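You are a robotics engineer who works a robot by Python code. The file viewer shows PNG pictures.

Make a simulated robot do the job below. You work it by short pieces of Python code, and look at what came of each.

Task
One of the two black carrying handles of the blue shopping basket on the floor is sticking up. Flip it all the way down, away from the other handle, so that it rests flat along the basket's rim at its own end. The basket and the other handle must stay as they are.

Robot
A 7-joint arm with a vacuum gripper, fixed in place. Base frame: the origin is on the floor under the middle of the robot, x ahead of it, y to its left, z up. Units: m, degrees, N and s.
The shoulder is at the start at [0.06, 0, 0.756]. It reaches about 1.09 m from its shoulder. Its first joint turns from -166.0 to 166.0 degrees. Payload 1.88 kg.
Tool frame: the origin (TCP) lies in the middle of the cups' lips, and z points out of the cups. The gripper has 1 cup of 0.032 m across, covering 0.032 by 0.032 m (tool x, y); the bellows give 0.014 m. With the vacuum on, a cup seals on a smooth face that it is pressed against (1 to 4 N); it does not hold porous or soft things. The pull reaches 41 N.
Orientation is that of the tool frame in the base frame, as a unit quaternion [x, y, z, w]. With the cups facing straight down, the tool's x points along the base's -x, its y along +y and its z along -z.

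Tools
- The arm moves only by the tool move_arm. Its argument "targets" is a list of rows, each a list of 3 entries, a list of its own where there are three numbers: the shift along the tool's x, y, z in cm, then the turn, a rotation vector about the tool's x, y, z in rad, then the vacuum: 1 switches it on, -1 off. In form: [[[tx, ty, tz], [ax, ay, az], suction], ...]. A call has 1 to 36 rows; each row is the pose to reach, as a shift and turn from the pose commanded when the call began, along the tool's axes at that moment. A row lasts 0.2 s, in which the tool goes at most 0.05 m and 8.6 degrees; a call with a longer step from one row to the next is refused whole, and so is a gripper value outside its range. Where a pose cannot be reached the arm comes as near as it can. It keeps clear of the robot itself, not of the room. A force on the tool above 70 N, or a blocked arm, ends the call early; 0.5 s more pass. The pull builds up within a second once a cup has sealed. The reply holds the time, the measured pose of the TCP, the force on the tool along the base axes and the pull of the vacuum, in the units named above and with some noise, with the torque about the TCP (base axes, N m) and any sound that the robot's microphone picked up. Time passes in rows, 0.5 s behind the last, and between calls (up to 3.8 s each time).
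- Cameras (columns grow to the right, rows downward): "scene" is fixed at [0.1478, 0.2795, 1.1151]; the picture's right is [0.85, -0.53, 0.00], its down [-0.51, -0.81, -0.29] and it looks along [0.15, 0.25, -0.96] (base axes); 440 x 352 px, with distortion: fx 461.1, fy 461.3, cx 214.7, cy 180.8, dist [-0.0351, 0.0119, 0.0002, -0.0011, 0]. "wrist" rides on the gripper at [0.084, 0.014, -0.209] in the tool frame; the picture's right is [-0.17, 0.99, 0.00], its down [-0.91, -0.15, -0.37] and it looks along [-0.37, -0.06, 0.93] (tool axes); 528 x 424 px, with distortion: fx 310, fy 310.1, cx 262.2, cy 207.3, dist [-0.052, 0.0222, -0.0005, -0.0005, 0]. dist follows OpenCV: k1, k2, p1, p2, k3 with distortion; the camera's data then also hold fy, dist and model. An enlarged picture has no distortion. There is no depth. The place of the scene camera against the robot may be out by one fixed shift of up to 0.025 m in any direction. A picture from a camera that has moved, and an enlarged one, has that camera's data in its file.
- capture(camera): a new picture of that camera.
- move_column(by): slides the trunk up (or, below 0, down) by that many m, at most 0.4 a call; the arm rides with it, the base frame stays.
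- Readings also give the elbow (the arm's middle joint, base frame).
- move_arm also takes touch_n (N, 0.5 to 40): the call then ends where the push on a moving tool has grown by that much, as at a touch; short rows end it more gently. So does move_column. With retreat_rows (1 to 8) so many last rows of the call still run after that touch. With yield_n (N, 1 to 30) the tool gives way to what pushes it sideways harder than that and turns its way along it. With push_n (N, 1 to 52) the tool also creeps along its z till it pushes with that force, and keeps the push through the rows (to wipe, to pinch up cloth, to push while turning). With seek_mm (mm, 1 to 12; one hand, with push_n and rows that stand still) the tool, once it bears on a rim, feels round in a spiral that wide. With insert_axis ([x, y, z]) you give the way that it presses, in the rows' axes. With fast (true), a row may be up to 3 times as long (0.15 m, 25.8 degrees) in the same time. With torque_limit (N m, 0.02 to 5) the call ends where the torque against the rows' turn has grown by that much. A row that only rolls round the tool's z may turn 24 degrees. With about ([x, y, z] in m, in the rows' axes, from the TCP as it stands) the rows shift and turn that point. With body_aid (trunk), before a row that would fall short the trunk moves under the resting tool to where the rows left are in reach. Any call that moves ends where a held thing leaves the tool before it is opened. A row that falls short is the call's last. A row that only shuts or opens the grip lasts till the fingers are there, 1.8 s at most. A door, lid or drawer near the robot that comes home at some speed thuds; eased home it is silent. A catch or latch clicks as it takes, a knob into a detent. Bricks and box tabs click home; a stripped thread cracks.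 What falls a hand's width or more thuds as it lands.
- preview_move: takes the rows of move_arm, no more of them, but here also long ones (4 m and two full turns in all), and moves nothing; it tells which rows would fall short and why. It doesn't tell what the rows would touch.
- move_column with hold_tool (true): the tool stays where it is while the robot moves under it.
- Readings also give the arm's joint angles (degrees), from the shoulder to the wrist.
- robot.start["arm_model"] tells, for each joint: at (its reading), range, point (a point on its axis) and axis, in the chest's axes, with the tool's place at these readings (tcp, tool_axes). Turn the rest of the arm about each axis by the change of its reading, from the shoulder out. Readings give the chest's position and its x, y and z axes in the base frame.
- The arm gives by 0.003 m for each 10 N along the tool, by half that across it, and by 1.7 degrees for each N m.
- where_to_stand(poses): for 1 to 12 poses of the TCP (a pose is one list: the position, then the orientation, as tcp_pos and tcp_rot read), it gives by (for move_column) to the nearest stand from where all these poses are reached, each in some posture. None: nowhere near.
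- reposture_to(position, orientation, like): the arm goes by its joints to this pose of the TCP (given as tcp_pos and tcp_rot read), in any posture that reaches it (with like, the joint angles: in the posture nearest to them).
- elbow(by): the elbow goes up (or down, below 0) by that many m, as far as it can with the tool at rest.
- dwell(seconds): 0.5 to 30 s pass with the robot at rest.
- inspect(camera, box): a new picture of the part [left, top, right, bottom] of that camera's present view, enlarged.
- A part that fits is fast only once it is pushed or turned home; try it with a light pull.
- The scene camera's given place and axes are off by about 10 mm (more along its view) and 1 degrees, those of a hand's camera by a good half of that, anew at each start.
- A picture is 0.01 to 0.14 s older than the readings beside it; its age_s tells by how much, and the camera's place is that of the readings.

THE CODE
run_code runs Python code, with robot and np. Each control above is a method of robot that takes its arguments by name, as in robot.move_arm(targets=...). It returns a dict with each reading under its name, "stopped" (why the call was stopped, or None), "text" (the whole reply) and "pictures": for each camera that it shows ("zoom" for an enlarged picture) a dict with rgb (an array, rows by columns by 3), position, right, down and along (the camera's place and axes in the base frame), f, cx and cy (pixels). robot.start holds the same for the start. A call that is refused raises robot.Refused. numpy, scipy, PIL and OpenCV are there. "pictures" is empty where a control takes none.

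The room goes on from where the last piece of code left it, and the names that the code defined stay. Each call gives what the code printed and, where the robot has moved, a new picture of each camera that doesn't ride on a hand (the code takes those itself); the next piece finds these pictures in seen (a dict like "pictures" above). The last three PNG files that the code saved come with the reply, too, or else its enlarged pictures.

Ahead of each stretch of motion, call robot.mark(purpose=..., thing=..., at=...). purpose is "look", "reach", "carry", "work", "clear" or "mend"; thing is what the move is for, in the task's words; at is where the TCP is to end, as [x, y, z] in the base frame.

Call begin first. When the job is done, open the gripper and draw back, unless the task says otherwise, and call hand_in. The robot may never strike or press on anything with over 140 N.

Request:
begin()

```text
The code runs in /workdir/runs/start0.
t: 0.0
tcp_pos: [0.3918, 0.4068, 0.6197]
tcp_rot: [0.0, 1.0, 0.0, 0.0]
wrist_force: [-0.1, -0.1, -0.4]
wrist_torque: [-0.01, 0.0, 0.0]
pull: 0.1
joint angles: [-50.7, 11.2, 21.6, 89.1, -18.7, 68.1, 32.0]
elbow: [0.1747, 0.1356, 1.095]
trunk travel left (down, up): [-0.199, 0.391]
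chest position: [0.0, 0.0006, 0.7565]
chest axes: [[1.0, 0.0, -0.0002], [0.0, 1.0, -0.0011], [0.0002, 0.0011, 1.0]]
at 0 s; pictures: scene
```

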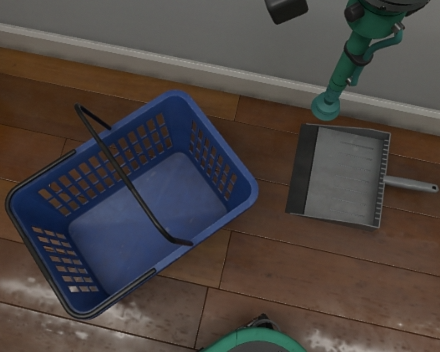

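```python
from PIL import Image
import cv2
print(robot.start.keys())
print(robot.start['arm_model'])
s=robot.capture(camera='scene'); w=robot.capture(camera='wrist')
S=s['pictures']['scene']; W0=w['pictures']['wrist']
for p in (S,W0): print({k:v for k,v in p.items() if k!='rgb'})
Image.fromarray(S['rgb']).resize((1320,1056),Image.BICUBIC).save('s.png')
Image.fromarray(W0['rgb']).resize((1056,848),Image.BICUBIC).save('w.png')
z=robot.inspect(camera='scene',box=[0,70,280,330])
Z0=z['pictures']['zoom']; print({k:v for k,v in Z0.items() if k!='rgb'}, Z0['rgb'].shape)
Image.fromarray(Z0['rgb']).save('z.png')
```

```text
dict_keys(['stopped', 'text', 't', 'tcp_pos', 'tcp_rot', 'wrist_force', 'wrist_torque', 'pull', 'joint angles', 'elbow', 'trunk travel left (down, up)', 'chest position', 'chest axes', 'pictures', 'arm_model'])
{'at': [-50.72, 11.24, 21.61, 89.11, -18.69, 68.13, 32.03], 'range': [[-164.0, 164.0], [-84.0, 118.0], [-26.0, 95.0], [2.0, 147.0], [-164.0, 164.0], [-164.0, 164.0], [-172.0, 172.0]], 'point': [[0.0599, -0.0006, -0.1724], [0.0599, -0.0008, 0.0006], [0.0843, 0.0289, 0.1951], [0.1734, 0.1377, 0.3404], [0.2524, 0.2343, 0.3092], [0.3921, 0.4052, 0.1717], [0.3921, 0.4053, 0.1017]], 'axis': [[0.0002, 0.0011, -1.0], [-0.7741, 0.6331, 0.0005], [-0.7741, 0.6331, 0.0005], [-0.7741, 0.6331, 0.0005], [0.5372, 0.6573, -0.5286], [-0.4592, 0.7346, -0.4995], [0.0002, 0.0011, -1.0]], 'slides': [False, False, False, False, False, False, False], 'tcp': [0.3921, 0.4056, -0.1343], 'tool_axes': [[-1.0, 0.0, -0.0002], [0.0, 1.0, 0.0011], [0.0002, 0.0011, -1.0]]}
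{'position': array([0.1478, 0.2795, 1.1151]), 'right': array([ 0.8489, -0.5285,  0.    ]), 'down': array([-0.5058, -0.8124, -0.2902]), 'along': array([ 0.1534,  0.2463, -0.957 ]), 'f': 461.1, 'cx': 214.7, 'cy': 180.8, 'fy': 461.3, 'dist': array([-0.0351,  0.0119,  0.0002, -0.0011,  0.    ]), 'model': 'radial', 'age_s': 0.085}
{'position': array([0.3087, 0.4225, 0.8296]), 'right': array([ 0.165 ,  0.9863, -0.0013]), 'down': array([ 0.9152, -0.1526,  0.3728]), 'along': array([ 0.3674, -0.0626, -0.9279]), 'f': 310.0, 'cx': 262.2, 'cy': 207.3, 'fy': 310.1, 'dist': array([-0.052 ,  0.0222, -0.0005, -0.0005,  0.    ]), 'model': 'radial', 'age_s': 0.042}
{'position': array([0.1478, 0.2795, 1.1151]), 'right': array([ 0.8489, -0.5285,  0.    ]), 'down': array([-0.5058, -0.8124, -0.2902]), 'along': array([ 0.1534,  0.2463, -0.957 ]), 'f': 616.9, 'cx': 309.7, 'cy': 149.4, 'age_s': 0.085} (351, 440, 3)
at 0 s; pictures: s.png, w.png, z.png
```

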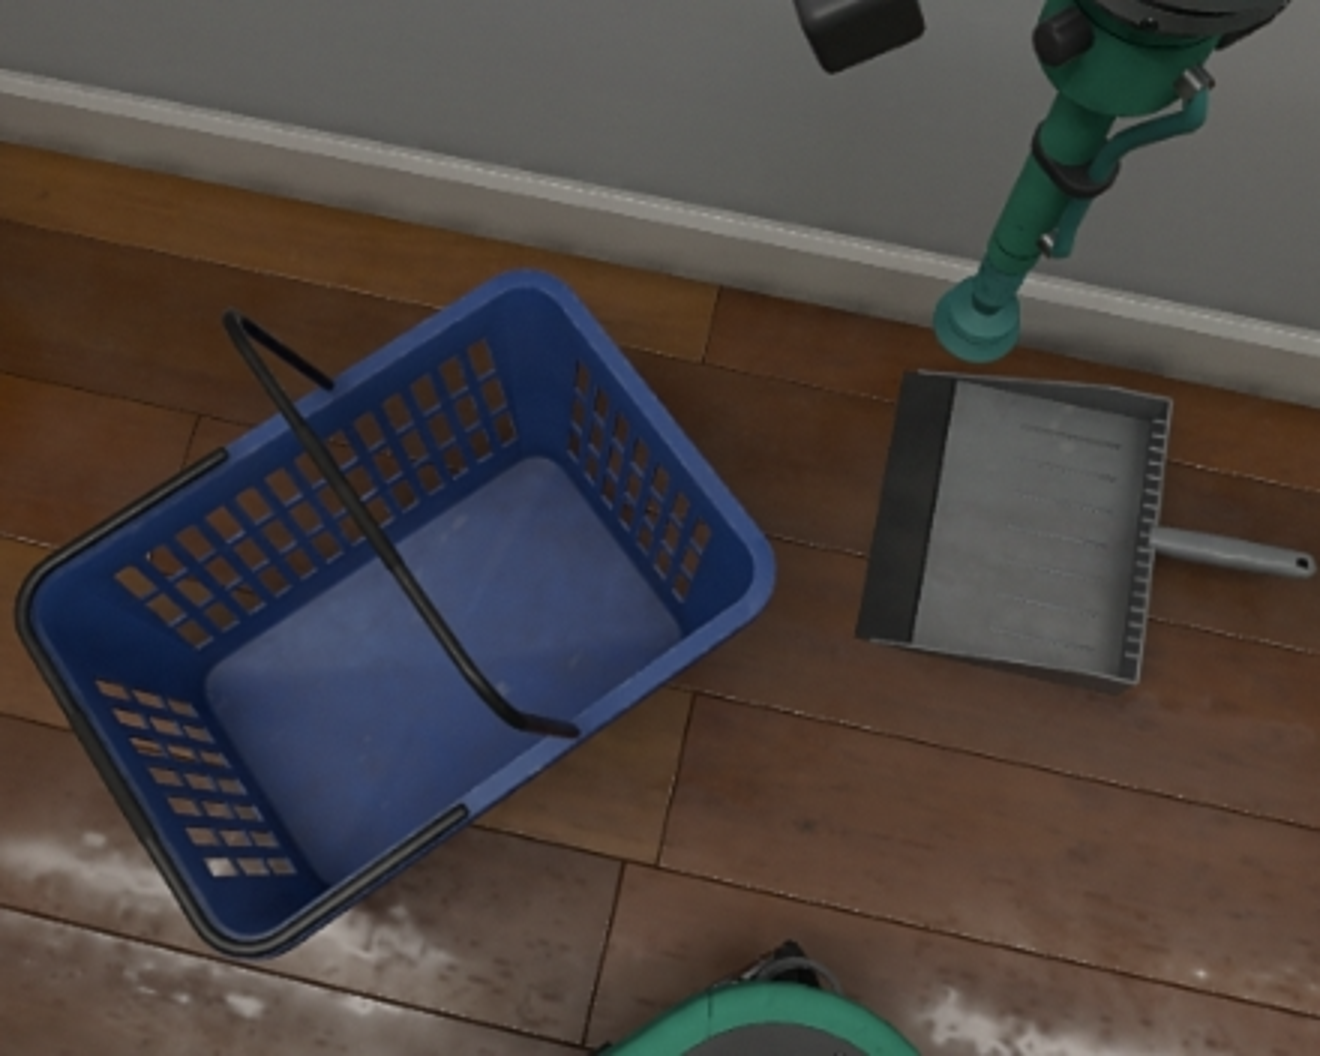

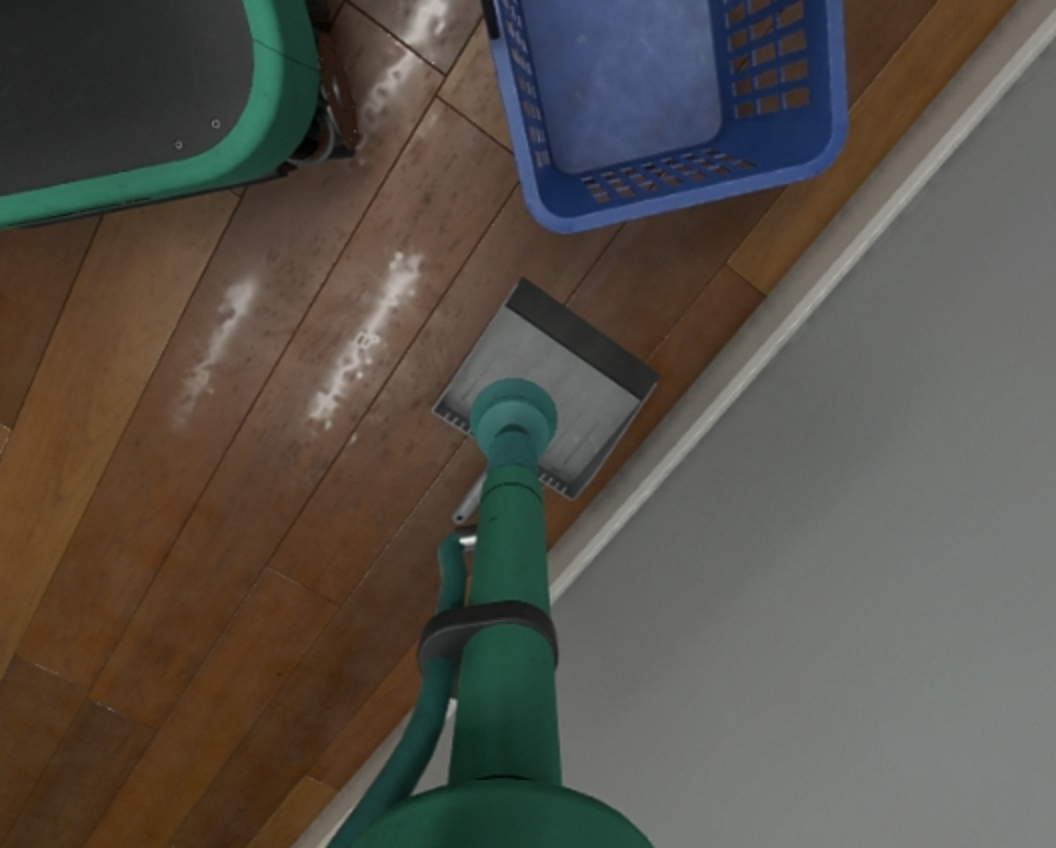

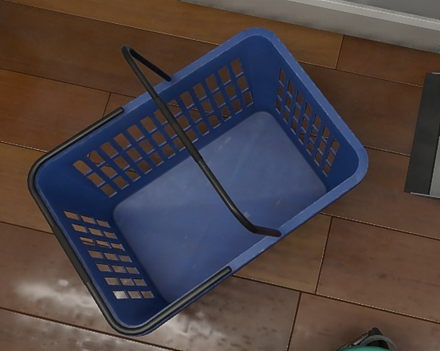

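```python
def ray(P,uv):
    u,v=uv
    if 'dist' in P:
        K=np.array([[P['f'],0,P['cx']],[0,P.get('fy',P['f']),P['cy']],[0,0,1]])
        x,y=cv2.undistortPoints(np.array([[[u,v]]],float),K,np.array(P['dist']))[0,0]
    else: x,y=(u-P['cx'])/P['f'],(v-P['cy'])/P['f']
    d=P['along']+x*P['right']+y*P['down']
    return np.array(P['position']),d/np.linalg.norm(d)
def atz(P,uv,z):
    o,d=ray(P,uv); return o+d*(z-o[2])/d[2]
def proj(P,X):
    X=np.atleast_2d(X)-P['position']
    x=X@P['right']/(X@P['along']); y=X@P['down']/(X@P['along'])
    if 'dist' in P:
        k1,k2,p1,p2,k3=P['dist']; r=x*x+y*y; c=1+k1*r+k2*r*r+k3*r**3
        x,y=x*c+2*p1*x*y+p2*(r+2*x*x), y*c+p1*(r+2*y*y)+2*p2*x*y
    return np.c_[P['cx']+P['f']*x,P['cy']+P.get('fy',P['f'])*y]
def tri(*rs):
    A=np.zeros((3,3));b=np.zeros(3)
    for o,d in rs:
        M=np.eye(3)-np.outer(d,d);A+=M;b+=M@o
    X=np.linalg.solve(A,b)
    return X,[np.linalg.norm(np.cross(X-o,d)) for o,d in rs]
np.set_printoptions(precision=4,suppress=True)
s3=lambda u,v:((u+.5)/3-.5,(v+.5)/3-.5)
w2=lambda u,v:((u+.5)/2-.5,(v+.5)/2-.5)
print('floor junctions')
for a,b in [((695,694),(439,95)),((704,362),(728,265)),((720,288),(765,295)),((858,637),(523,279)),((905,374),(657,375)),((658,865),(446,74))]:
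    print(tri(ray(S,s3(*a)),ray(W0,w2(*b))), atz(S,s3(*a),0),atz(W0,w2(*b),0))
print('wall',atz(S,s3(0,142),0),atz(S,s3(720,288),0),atz(S,s3(1319,408),0))
print('tcp',proj(S,robot.start['tcp_pos'])*3,proj(W0,robot.start['tcp_pos'])*2)
ZS={}
for n,c,box in [('a','scene',[50,80,175,180]),('b','scene',[140,180,265,280]),('c','wrist',[230,0,430,160])]:
    ZS[n]=robot.inspect(camera=c,box=box)['pictures']['zoom']
    im=Image.fromarray(ZS[n]['rgb']); im.resize((im.width*2,im.height*2),Image.BICUBIC).save(n+'.png'); print(im.size)
```

```text
floor junctions
(array([0.2494, 0.3784, 0.3746]), [np.float64(0.007072150945372795), np.float64(0.007072150945372745)]) [0.2933 0.436  0.    ] [0.2097 0.333  0.    ]
(array([ 0.4691,  0.6803, -0.0202]), [np.float64(0.008874948253203282), np.float64(0.00887494825320351)]) [ 0.4584  0.6804 -0.    ] [0.4704 0.6671 0.    ]
(array([0.5042, 0.7115, 0.0334]), [np.float64(0.010046341764983585), np.float64(0.010046341764983783)]) [0.5094 0.7335 0.    ] [0.5184 0.7149 0.    ]
(array([0.4372, 0.4003, 0.0086]), [np.float64(0.007118546562306511), np.float64(0.00711854656230648)]) [0.4332 0.4049 0.    ] [0.4448 0.3962 0.    ]
(array([0.5547, 0.5406, 0.131 ]), [np.float64(0.006085589621486937), np.float64(0.006085589621486898)]) [0.6021 0.5777 0.    ] [0.6078 0.5602 0.    ]
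(array([ 0.1919,  0.3411, -0.0031]), [np.float64(0.005851437910490879), np.float64(0.00585143791049082)]) [0.1953 0.3363 0.    ] [0.1888 0.3461 0.    ]
wall [0.0229 1.2162 0.    ] [0.5094 0.7335 0.    ] [0.8938 0.3594 0.    ]
tcp [[999.0075 331.4482]] [[520.2885 415.1433]]
(440, 351)
(440, 351)
(528, 425)
at 0 s; pictures: a.png, b.png, c.png
```

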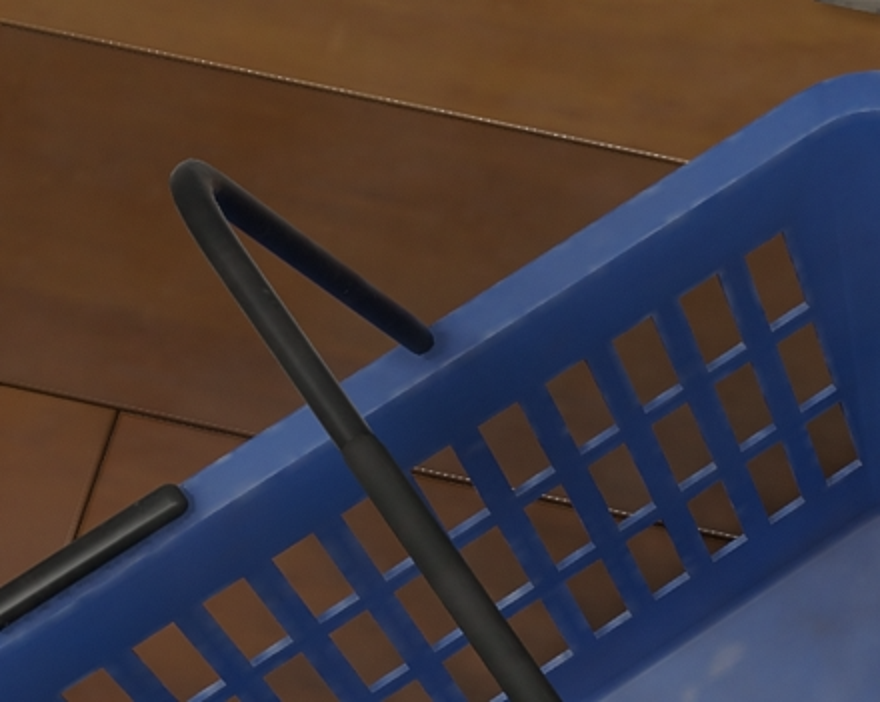

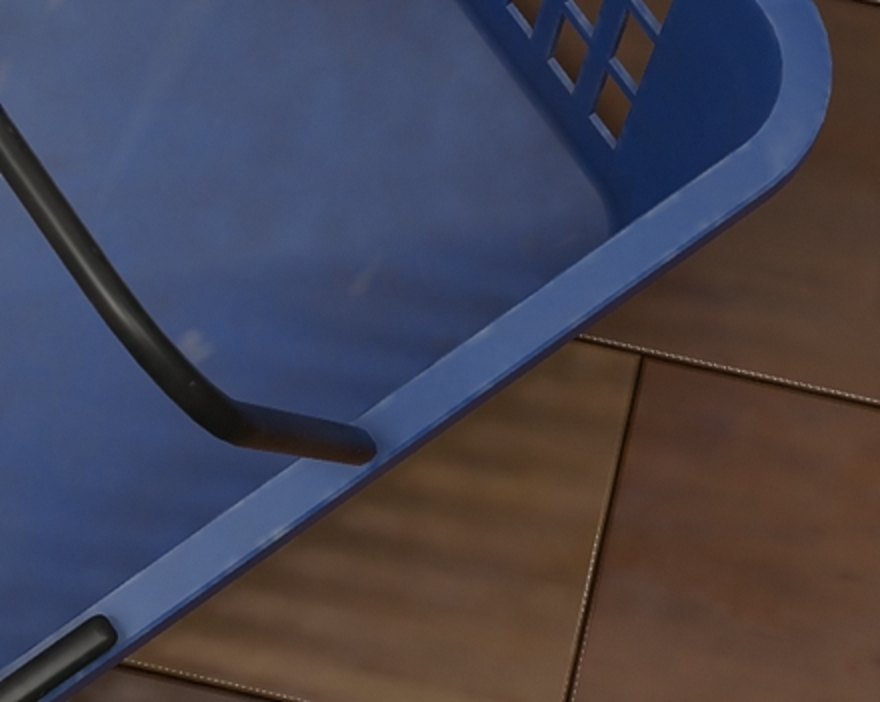

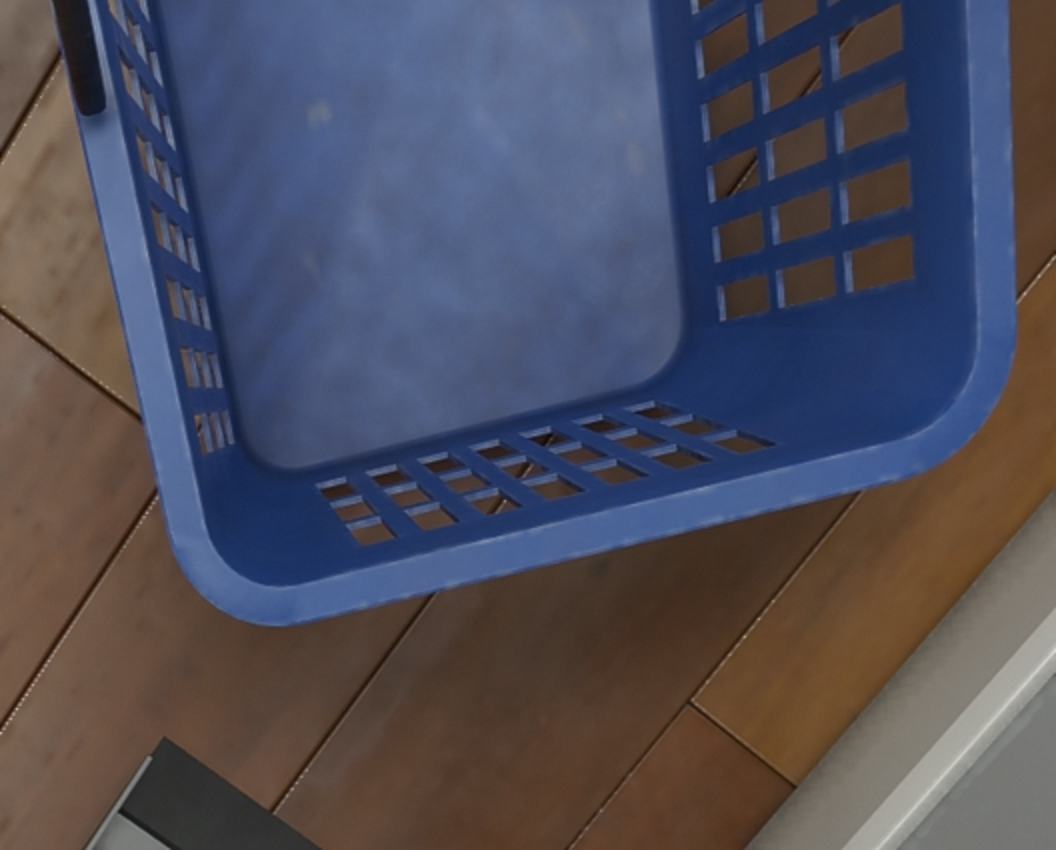

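```python
for n,c,box in [('d','scene',[140,80,300,208]),('e','scene',[290,70,370,134]),('f','wrist',[215,170,305,242])]:
    ZS[n]=robot.inspect(camera=c,box=box)['pictures']['zoom']
    im=Image.fromarray(ZS[n]['rgb']); im.resize((im.width*2,im.height*2),Image.BICUBIC).save(n+'.png'); print(im.size)
```

```text
(440, 351)
(440, 351)
(528, 425)
at 0 s; pictures: d.png, e.png, f.png
```

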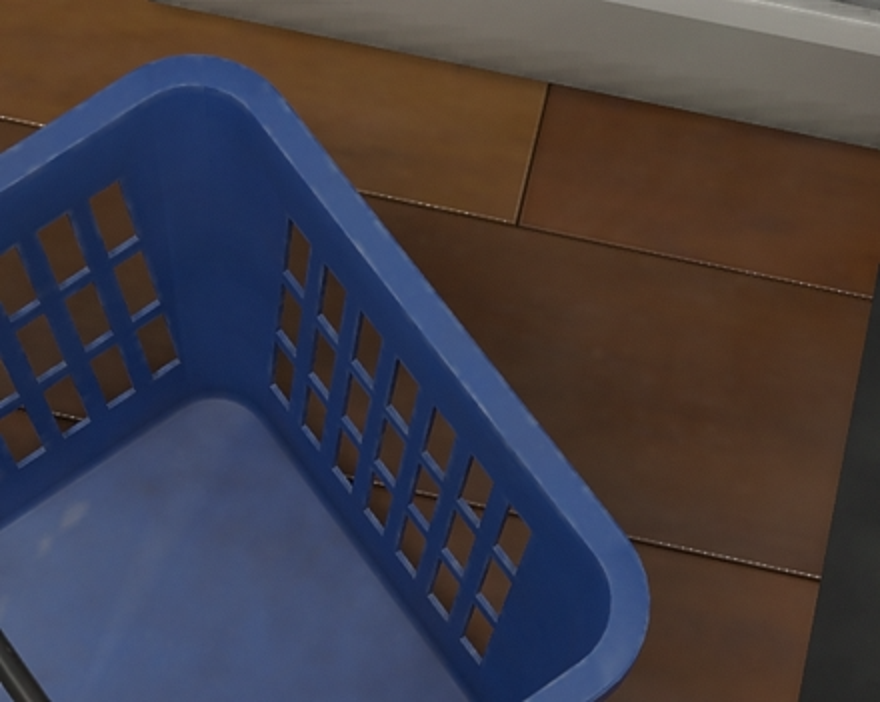

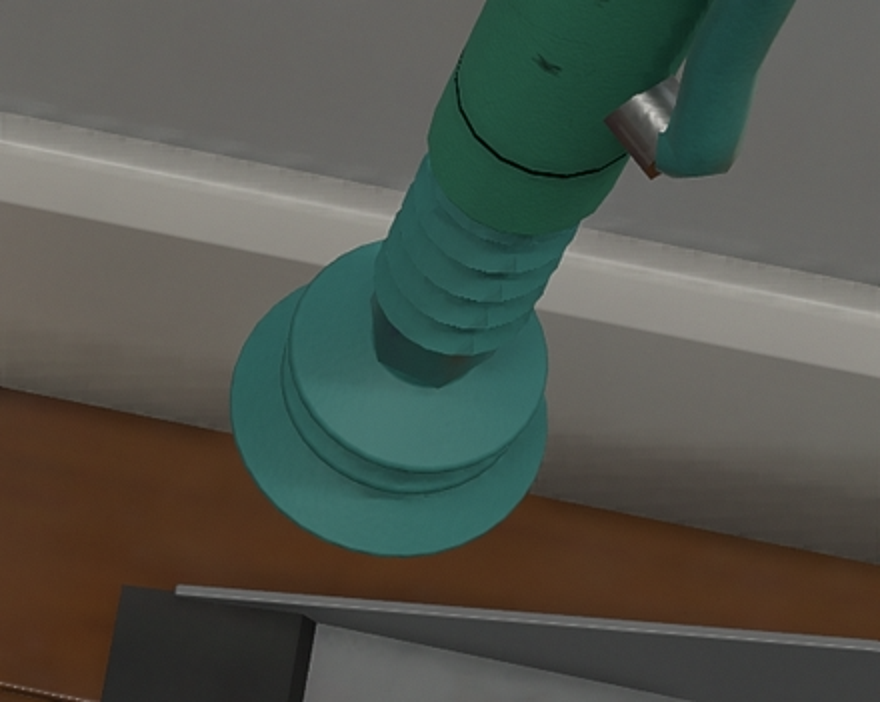

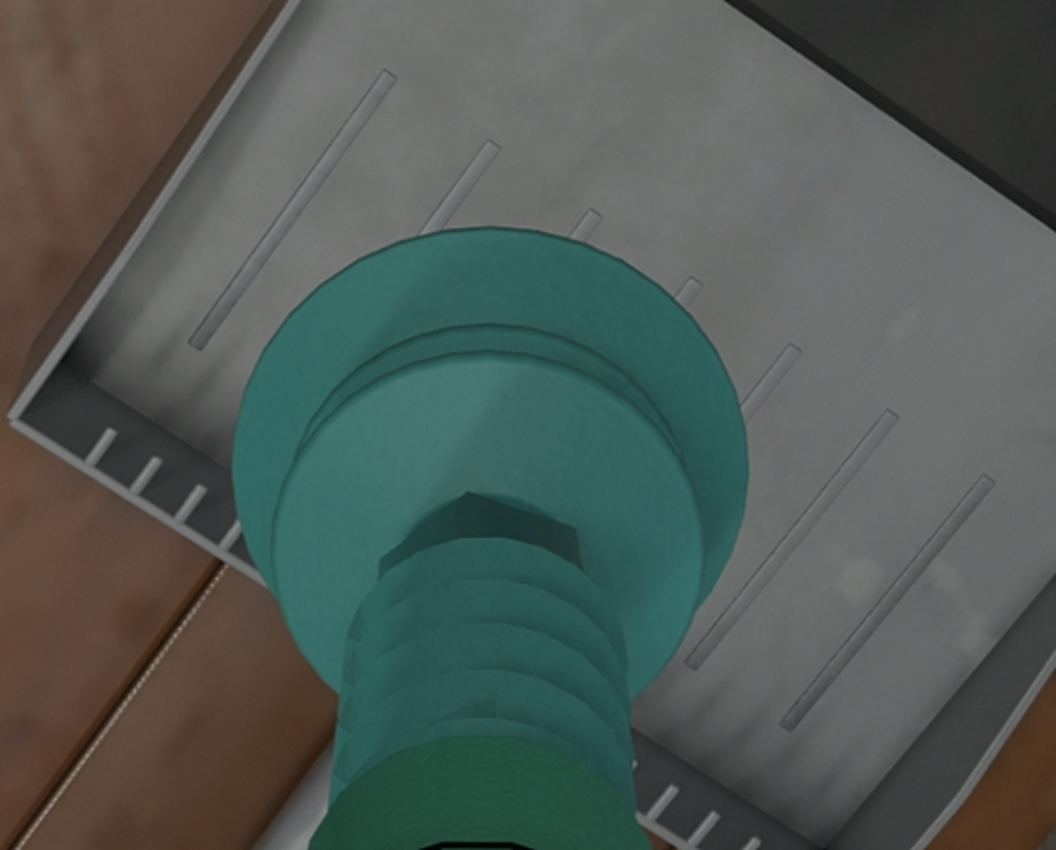

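```python
from scipy.spatial.transform import Rotation as R
from scipy.optimize import least_squares
def adj(P,e):
    Q=dict(P); M=np.c_[P['right'],P['down'],P['along']]
    Q['position']=P['position']+M@e[:3]
    M2=M@R.from_rotvec(e[3:]).as_matrix()
    Q['right'],Q['down'],Q['along']=M2.T
    return Q
tcp0=np.array(robot.start['tcp_pos'])
# (scene pic, uv, wrist pic, uv, z or None)
C=[(S,s3(658,865),W0,w2(439,95),0),(S,s3(622,862),W0,w2(446,74),0),
(ZS['d'],w2(517,223),ZS['c'],w2(692,703),0),(ZS['d'],w2(549,83),ZS['c'],w2(797,786),0),
(S,s3(857,637),ZS['c'],w2(164,737),0.002),(ZS['e'],w2(122,586),W0,w2(657,375),0.002),
(ZS['d'],w2(120,180),ZS['c'],w2(914,279),None),(ZS['d'],w2(289,214),ZS['c'],w2(777,444),None),
(ZS['d'],w2(531,533),ZS['c'],w2(361,546),None),(ZS['d'],w2(181,362),ZS['c'],w2(721,322),None),
(ZS['d'],w2(481,665),ZS['c'],w2(316,485),None),
(ZS['b'],w2(363,446),ZS['c'],w2(92,106),None),(ZS['b'],w2(195,347),ZS['c'],w2(319,113),None)]
def res(x):
    es,ew=x[:6],x[6:12]; X=x[12:].reshape(-1,3); r=[]
    r+=list(es[:3]/0.012)+list(es[3:]/0.012)+list(ew[:3]/0.004)+list(ew[3:]/0.007)
    for (A,a,B,b,z),p in zip(C,X):
        r+=list((proj(adj(A,es),p)[0]-a)/A['f']/0.0008)+list((proj(adj(B,ew),p)[0]-b)/B['f']/0.001)
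        if z is not None: r.append((p[2]-z)/0.001)
    r+=list((proj(adj(ZS['e'],es),tcp0)[0]-w2(389,412))/ZS['e']['f']/0.001)
    r+=list((proj(adj(ZS['f'],ew),tcp0)[0]-w2(490,470))/ZS['f']['f']/0.002)
    return np.array(r)
x0=np.r_[np.zeros(12),np.concatenate([tri(ray(A,a),ray(B,b))[0] for A,a,B,b,z in C])]
o=least_squares(res,x0); es,ew=o.x[:6],o.x[6:12]
sd=np.sqrt(np.diag(np.linalg.inv(o.jac.T@o.jac)))
print(o.cost,es,ew); print(np.c_[o.x[12:].reshape(-1,3),sd[12:].reshape(-1,3)])
zp=o.x[12:].reshape(-1,3)[11,2]
for n,P,uv in [('near piv',ZS['b'],w2(363,446)),('far piv',ZS['a'],w2(422,342)),('other far',ZS['a'],w2(176,498)),('other near',ZS['b'],w2(105,632)),('other bar',S,s3(75,716)),('other bar',S,s3(150,845)),('end rim out',ZS['d'],w2(300,120)),('end rim out',ZS['d'],w2(620,525)),('end rim in',ZS['d'],w2(280,145)),('end rim in',ZS['d'],w2(590,545))]:
    print(n,atz(adj(P,es),uv,zp))
```

```text
16.00312124446813 [ 0.0148 -0.0033  0.0223 -0.0044 -0.0016  0.0081] [ 0.0024 -0.0017 -0.0059  0.0004  0.0014 -0.002 ]
[[ 0.206   0.3347 -0.0002  0.004   0.0038  0.001 ]
 [ 0.1845  0.3495  0.0001  0.004   0.0038  0.001 ]
 [ 0.4659  0.6699 -0.0001  0.004   0.0041  0.001 ]
 [ 0.5182  0.7225 -0.      0.0042  0.0043  0.001 ]
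 [ 0.4387  0.3996  0.0019  0.0036  0.0035  0.001 ]
 [ 0.6055  0.5665  0.0022  0.004   0.0039  0.001 ]
 [ 0.2912  0.6975  0.1964  0.0033  0.0042  0.0074]
 [ 0.338   0.6456  0.2043  0.003   0.0038  0.0076]
 [ 0.3494  0.4923  0.1894  0.0028  0.0027  0.0059]
 [ 0.2911  0.679   0.0391  0.0039  0.0047  0.009 ]
 [ 0.3297  0.4906  0.0336  0.0036  0.0035  0.0074]
 [ 0.1978  0.4175  0.237   0.003   0.0026  0.0039]
 [ 0.1755  0.5145  0.0055  0.0041  0.0039  0.0065]]
near piv [0.1975 0.4178 0.237 ]
far piv [0.1797 0.7042 0.237 ]
other far [0.0977 0.6995 0.237 ]
other near [0.1148 0.4123 0.237 ]
other bar [-0.0631  0.5941  0.237 ]
other bar [-0.0587  0.4975  0.237 ]
end rim out [0.3549 0.6631 0.237 ]
end rim out [0.368  0.4667 0.237 ]
end rim in [0.3433 0.6584 0.237 ]
end rim in [0.3549 0.4662 0.237 ]
at 0 s; pictures: none, as the robot has not moved
```

```python
pn=atz(adj(ZS['b'],es),w2(363,446),zp); pf=atz(adj(ZS['a'],es),w2(422,342),zp)
Pc=(pn+pf)/2; v=(pf-pn)/np.linalg.norm(pf-pn); ez=np.array([0,0,1.]); u=np.cross(v,ez); L=0.167
print(Pc,u,v)
for P,uv in [(ZS['a'],w2(358,444)),(ZS['a'],w2(520,680)),(S,s3(400,572)),(ZS['b'],w2(60,230)),(ZS['a'],w2(260,305))]:
    o_,d=ray(adj(P,es),uv); o2=np.array([(o_-Pc)@u,(o_-Pc)[2]]); d2=np.array([d@u,d[2]])
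    t=np.roots([d2@d2,2*o2@d2,o2@o2-L*L]).min(); q=o2+t*d2
    print(o_+t*d,np.degrees(np.arctan2(q[1],q[0])),(o_+t*d-Pc)@v)
Sa=adj(S,es)
print('wall',atz(Sa,s3(0,142),0),atz(Sa,s3(720,288),0),atz(Sa,s3(1319,408),0))
print(robot.where_to_stand(poses=[[0.10,0.56,0.37,0,1,0,0],[0.36,0.57,0.25,0,1,0,0],[0.1,0.56,0.5,0,1,0,0]]))
```

```text
[0.1886 0.561  0.237 ] [ 0.9981  0.0622 -0.    ] [-0.0622  0.9981  0.    ]
[0.1523 0.6088 0.4006] 101.49259014031087 0.04995346775185563
[0.1561 0.5389 0.4005] 101.6726680480945 -0.020043371337246024
[0.1578 0.5117 0.4005] 101.67127500623327 -0.047313350969545205
[0.16   0.4678 0.4004] 101.86668923274732 -0.09117417079982706
[0.1494 0.6518 0.4006] 101.55382862373695 0.0930832855794198
wall [0.0436 1.1978 0.    ] [0.5167 0.7201 0.    ] [0.8894 0.3509 0.    ]
{'stopped': None, 'text': 'by: -0.1', 'by': -0.1, 'pictures': {}}
at 0 s; pictures: scene
```

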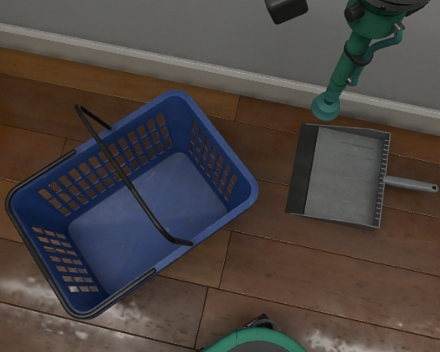

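```python
Rt=R.from_quat([0,1,0,0])
def rows_for(pts,cur): return [[list(map(float,Rt.inv().apply(np.array(p)-cur)*100)),[0,0,0],-1] for p in pts]
def bar(th): th=np.radians(th); return Pc+L*(np.cos(th)*u+np.sin(th)*ez)
pts=[[0.12,0.556,0.47],[0.11,0.556,0.39]]+[bar(t)-0.02*u-0.01*ez for t in (100,80,60,45)]+[bar(t)+0.006*ez for t in (45,30,15,0,-3)]
print(robot.preview_move(targets=rows_for(pts,tcp0))['text'])
print(robot.where_to_stand(poses=[list(map(float,p))+[0,1,0,0] for p in pts]))
```

```text
every row is in reach
{'stopped': None, 'text': 'by: -0.1', 'by': -0.1, 'pictures': {}}
at 0 s; pictures: scene
```

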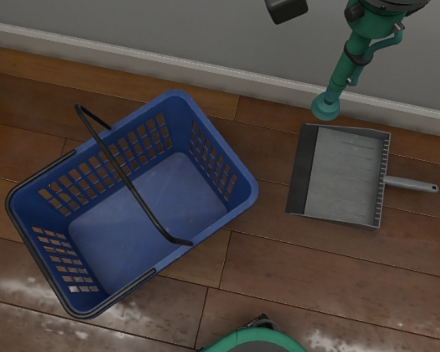

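```python
print(robot.preview_move(targets=rows_for(pts+[bar(0)+0.03*u-0.04*ez],tcp0))['text'])
goal=bar(101.6)-0.045*u-0.009*ez
B=np.array([tcp0,[0.27,0.49,0.575],goal+[-0.01,0,0.16],goal])
def bez(B,t): return (1-t)**3*B[0]+3*t*(1-t)**2*B[1]+3*t*t*(1-t)*B[2]+t**3*B[3]
def resample(dense,n,ease=True):
    dense=np.array(dense); s=np.r_[0,np.cumsum(np.linalg.norm(np.diff(dense,axis=0),axis=1))]
    w=np.ones(n)
    if ease: w[0]=w[-1]=.35; w[1]=w[-2]=.7
    q=np.cumsum(w)/w.sum()*s[-1]
    return np.c_[[np.interp(q,s,dense[:,i]) for i in range(3)]].T
path=resample([bez(B,t) for t in np.linspace(0,1,200)],14)
print(path)
rows=rows_for(path,tcp0); pv=robot.preview_move(targets=rows)['text']; print(pv)
if 'every row' in pv:
    robot.mark(purpose='reach',thing='raised black carrying handle',at=list(map(float,goal)))
    r=robot.move_arm(targets=rows); print(r['text']); cur=goal.copy(); tcp1=np.array(r['tcp_pos'])
    W1=robot.capture(camera='wrist')['pictures']['wrist']; S1=robot.capture(camera='scene')['pictures']['scene']
    Image.fromarray(S1['rgb']).resize((1320,1056),Image.BICUBIC).save('s.png')
    Image.fromarray(W1['rgb']).resize((1056,848),Image.BICUBIC).save('w.png')
```

```text
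every row is in reach
[[0.3819 0.4134 0.6162]
 [0.3618 0.4264 0.6093]
 [0.3326 0.4441 0.5999]
 [0.3028 0.4609 0.5903]
 [0.2729 0.477  0.5801]
 [0.243  0.4924 0.5686]
 [0.2135 0.5069 0.5552]
 [0.1851 0.5204 0.5389]
 [0.1587 0.5327 0.5186]
 [0.1361 0.543  0.4933]
 [0.1198 0.5505 0.4628]
 [0.1113 0.5547 0.4287]
 [0.1098 0.5559 0.404 ]
 [0.1102 0.5561 0.3916]]
every row is in reach
t: 3.9
tcp_pos: [0.1095, 0.5548, 0.3932]
tcp_rot: [0.0, 1.0, 0.0, 0.0]
wrist_force: [0.0, 0.4, 0.9]
wrist_torque: [0.02, 0.03, -0.03]
pull: 0.0
joint angles: [-84.9, 30.0, 33.5, 79.3, -11.2, 43.2, 73.7]
elbow: [0.0846, 0.2945, 0.9804]
joints allow a turn about the tool's z of: [100.0, -240.0]
trunk travel left (down, up): [-0.199, 0.391]
chest position: [-0.0003, 0.0009, 0.7565]
chest axes: [[1.0, 0.0, 0.0003], [0.0, 1.0, -0.0015], [-0.0003, 0.0015, 1.0]]
at 4 s; pictures: scene, s.png, w.png
```

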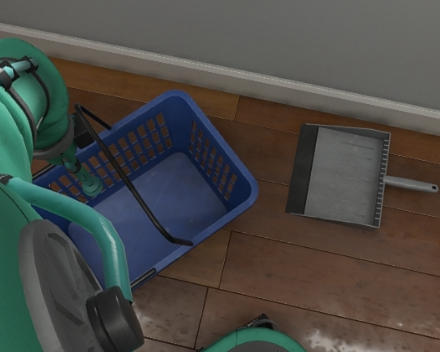

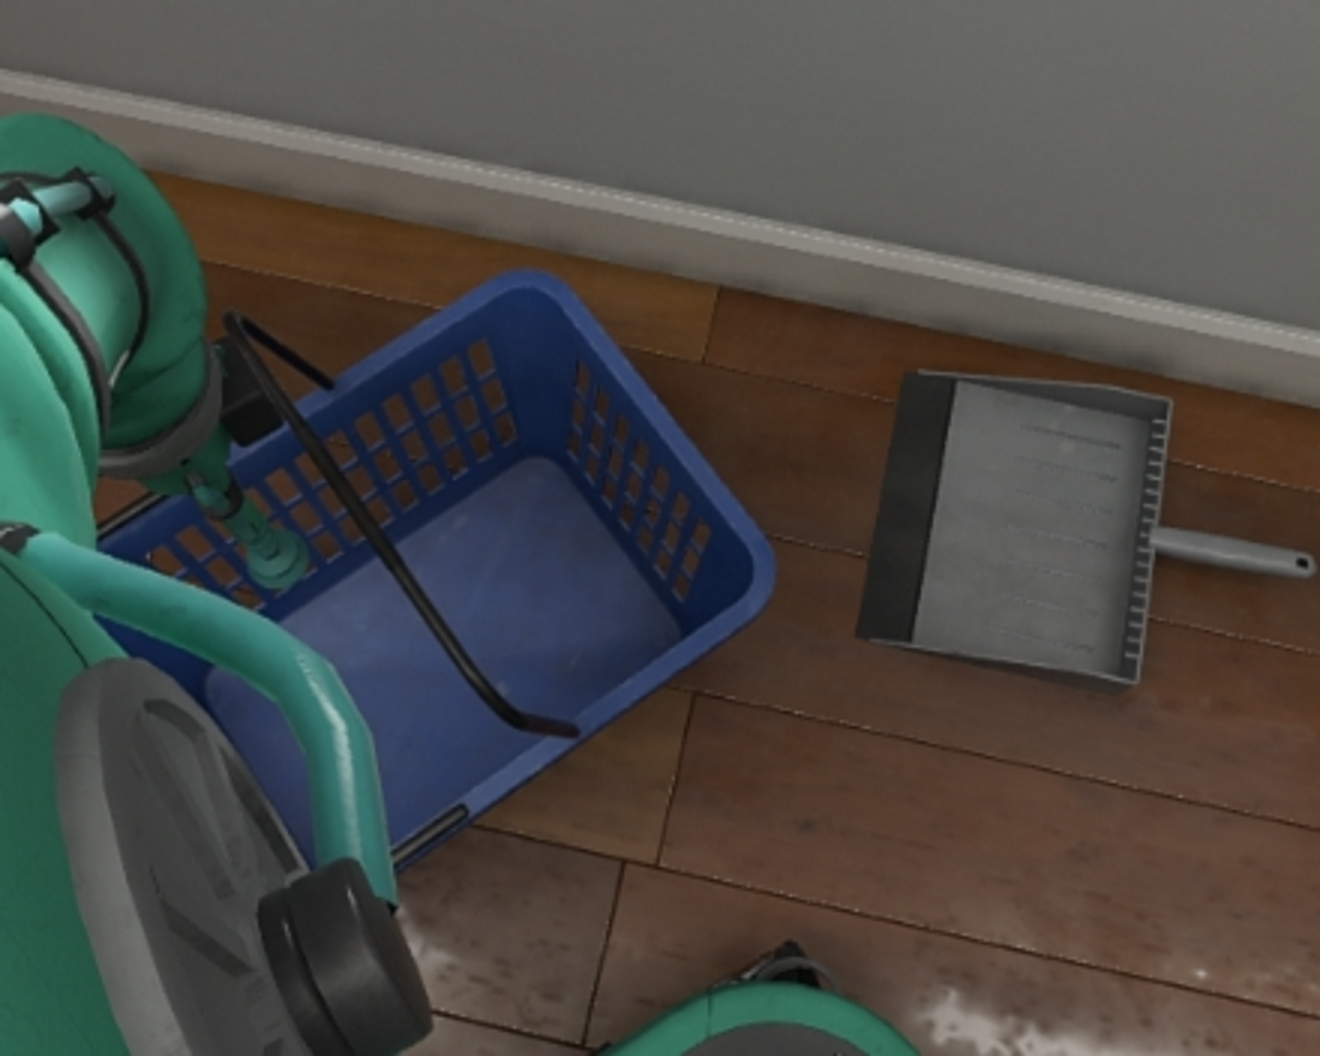

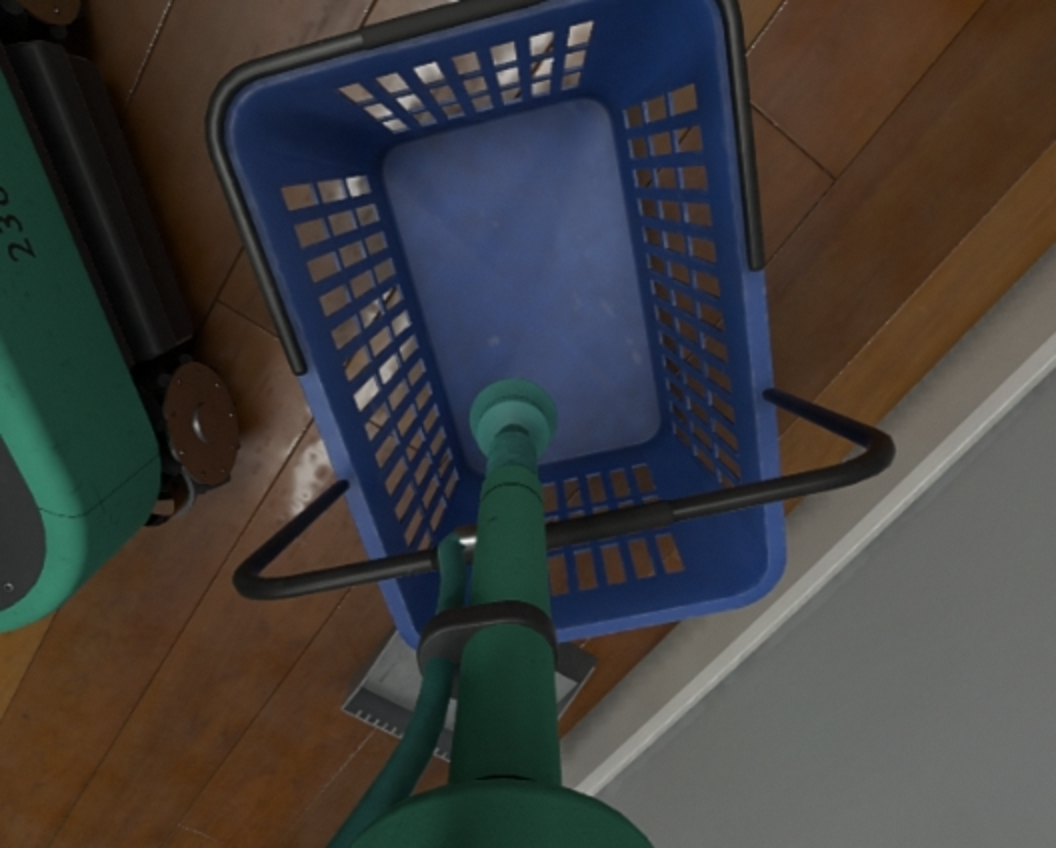

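```python
C+= [(ZS['b'],w2(363,446),W1,w2(343,486),None),(ZS['a'],w2(422,342),W1,w2(769,396),None),
(ZS['a'],w2(176,498),W1,w2(757,264),None),(ZS['b'],w2(105,632),W1,w2(299,369),None),
(ZS['a'],w2(358,444),W1,w2(672,511),None),(ZS['a'],w2(117,410),W1,w2(835,178),0),(S,s3(622,862),W1,w2(217,300),0),
(S,s3(114,574),W1,w2(695,84),None)]
res0=res
def res2(x): return np.r_[res0(x),(proj(adj(S1,x[:6]),tcp1)[0]-s3(279,560))/461/0.0015]
x0=np.r_[es,ew,np.concatenate([tri(ray(adj(A,es),a),ray(adj(B_,ew),b))[0] for A,a,B_,b,z in C])]
o=least_squares(res2,x0,loss='soft_l1'); es,ew=o.x[:6],o.x[6:12]; X=o.x[12:].reshape(-1,3)
print(o.cost,es,ew); print(X[11:])
pn,pf=X[13],X[14]; Pc=(pn+pf)/2; v=pf-pn; v[2]=0; v/=np.linalg.norm(v); u=np.cross(v,ez)
q=X[17]-Pc; print(Pc,u,'L',np.hypot(q@u,q[2]),'ang',np.degrees(np.arctan2(q[2],q@u)))
ob=atz(adj(W1,ew),w2(362,39),Pc[2]); print('other L',((X[15]+X[16])/2-ob)@u)
```

```text
209.05136246666794 [ 0.0151 -0.0046  0.026  -0.0054 -0.0004  0.0078] [ 0.0024 -0.002  -0.0038 -0.0009  0.0011 -0.0017]
[[ 0.1996  0.4173  0.2379]
 [ 0.1775  0.5139  0.0057]
 [ 0.2003  0.4187  0.2396]
 [ 0.1818  0.7023  0.2404]
 [ 0.0994  0.6998  0.2329]
 [ 0.1171  0.4126  0.2361]
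 [ 0.154   0.6078  0.4   ]
 [ 0.079   0.8543  0.0001]
 [ 0.0957  0.2502 -0.0001]
 [-0.0046  0.6765  0.2069]]
[0.191  0.5605 0.24  ] [ 0.9979  0.0649 -0.    ] L 0.16358401604764836 ang 101.95646127391885
other L 0.16325107669923566
at 4 s; pictures: none, as the robot has not moved
```

```python
Pc=np.array([0.1905,0.5605,0.238]); L=0.165
def side(t): return bar(t)-0.021*u-0.010*ez
def go(path,**k):
    global cur
    r=robot.move_arm(targets=rows_for(path,cur),**k); print(r['text']); cur=np.array(path[-1]); return r
def look():
    global W1,S1
    W1=robot.capture(camera='wrist')['pictures']['wrist']; S1=robot.capture(camera='scene')['pictures']['scene']
    Image.fromarray(S1['rgb']).resize((1320,1056),Image.BICUBIC).save('s.png')
    Image.fromarray(W1['rgb']).resize((1056,848),Image.BICUBIC).save('w.png')
path=resample([cur]+[side(t) for t in np.linspace(102,88,20)],7)
robot.mark(purpose='work',thing='raised black carrying handle',at=list(map(float,path[-1])))
r=go(path); look()
```

```text
t: 5.6
tcp_pos: [0.1753, 0.5575, 0.3936]
tcp_rot: [0.0, 1.0, 0.0, -0.001]
wrist_force: [0.2, 0.0, 0.5]
wrist_torque: [-0.02, 0.02, -0.01]
pull: 0.1
joint angles: [-78.3, 32.0, 32.2, 77.2, -11.6, 45.0, 66.5]
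elbow: [0.1188, 0.2953, 0.976]
joints allow a turn about the tool's z of: [100.0, -240.0]
trunk travel left (down, up): [-0.199, 0.391]
chest position: [-0.0002, 0.001, 0.7565]
chest axes: [[1.0, 0.0, 0.0001], [0.0, 1.0, -0.0015], [-0.0001, 0.0015, 1.0]]
at 6 s; pictures: scene, s.png, w.png
```

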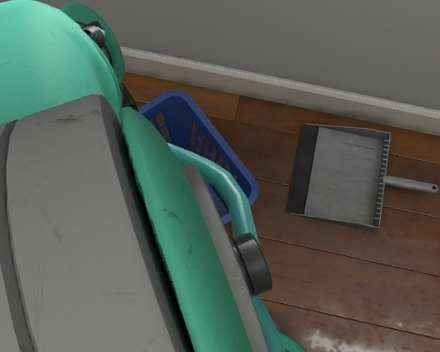

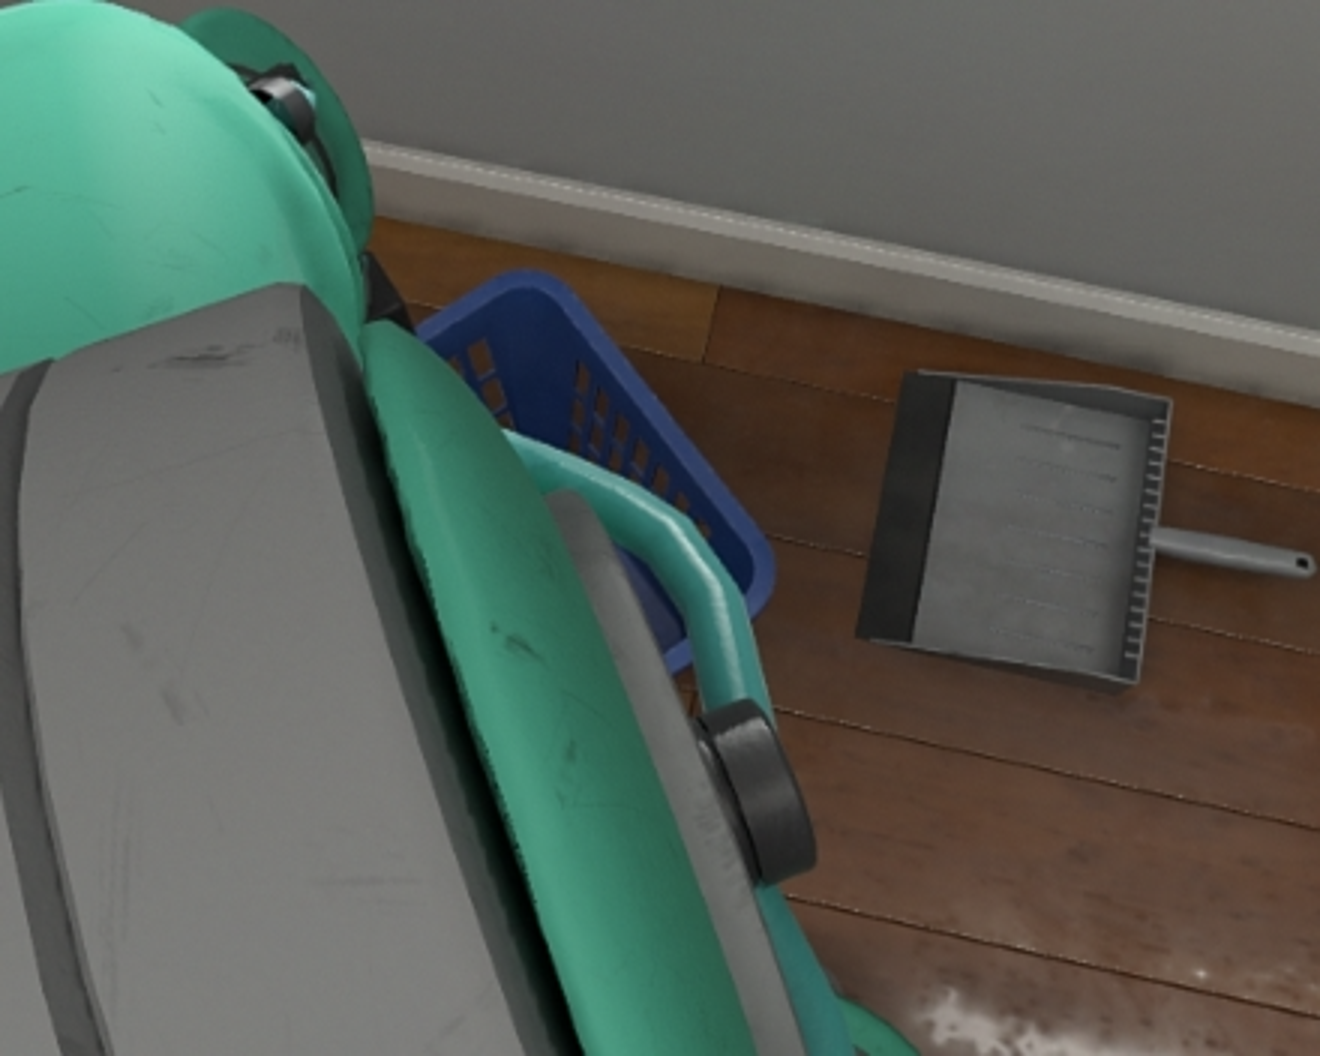

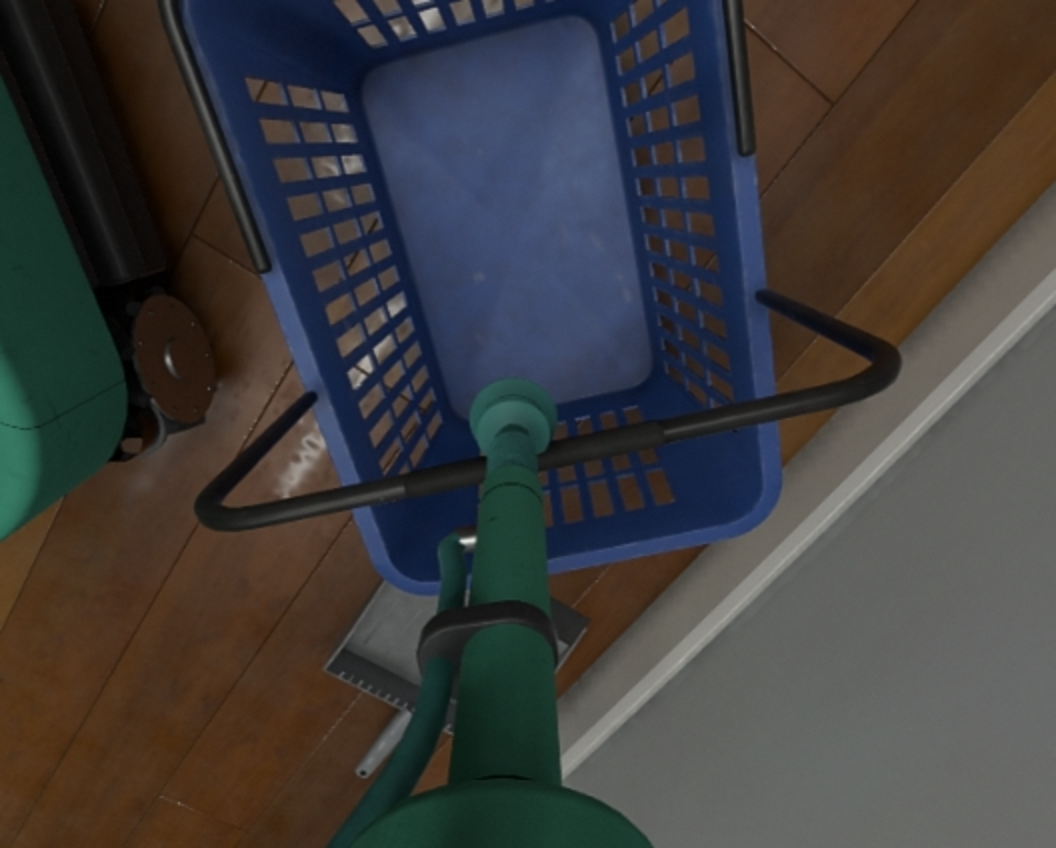

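```python
def ang(P,uv):
    o_,d=ray(P,uv); o2=np.array([(o_-Pc)@u,(o_-Pc)[2]]); d2=np.array([d@u,d[2]])
    return [(round(float(np.degrees(np.arctan2(*(o2+t*d2)[::-1]))),1),o_+t*d) for t in np.roots([d2@d2,2*o2@d2,o2@o2-L*L]).real]
print(ang(adj(W1,ew),w2(662,433)),ang(adj(W1,ew),w2(405,486)))
path=resample([side(t) for t in np.linspace(88,48,40)],10)
robot.mark(purpose='work',thing='raised black carrying handle',at=list(map(float,path[-1])))
r=go(path); look()
```

```text
[(-39.3, array([0.3122, 0.6557, 0.1334])), (90.7, array([0.1851, 0.6112, 0.403 ]))] [(-39.5, array([0.3264, 0.4323, 0.1331])), (90.8, array([0.1911, 0.5152, 0.403 ]))]
t: 8.0
tcp_pos: [0.2813, 0.5655, 0.3532]
tcp_rot: [0.0, 1.0, 0.0, -0.001]
wrist_force: [1.0, -0.8, -0.6]
wrist_torque: [0.03, -0.01, -0.02]
pull: 0.1
joint angles: [-68.6, 41.7, 29.9, 68.8, -12.0, 46.1, 56.6]
elbow: [0.1816, 0.3118, 0.9296]
joints allow a turn about the tool's z of: [110.0, -230.0]
trunk travel left (down, up): [-0.199, 0.391]
chest position: [0.0, 0.001, 0.7565]
chest axes: [[1.0, 0.0, -0.0001], [0.0, 1.0, -0.0015], [0.0001, 0.0015, 1.0]]
at 8 s; pictures: scene, s.png, w.png
```

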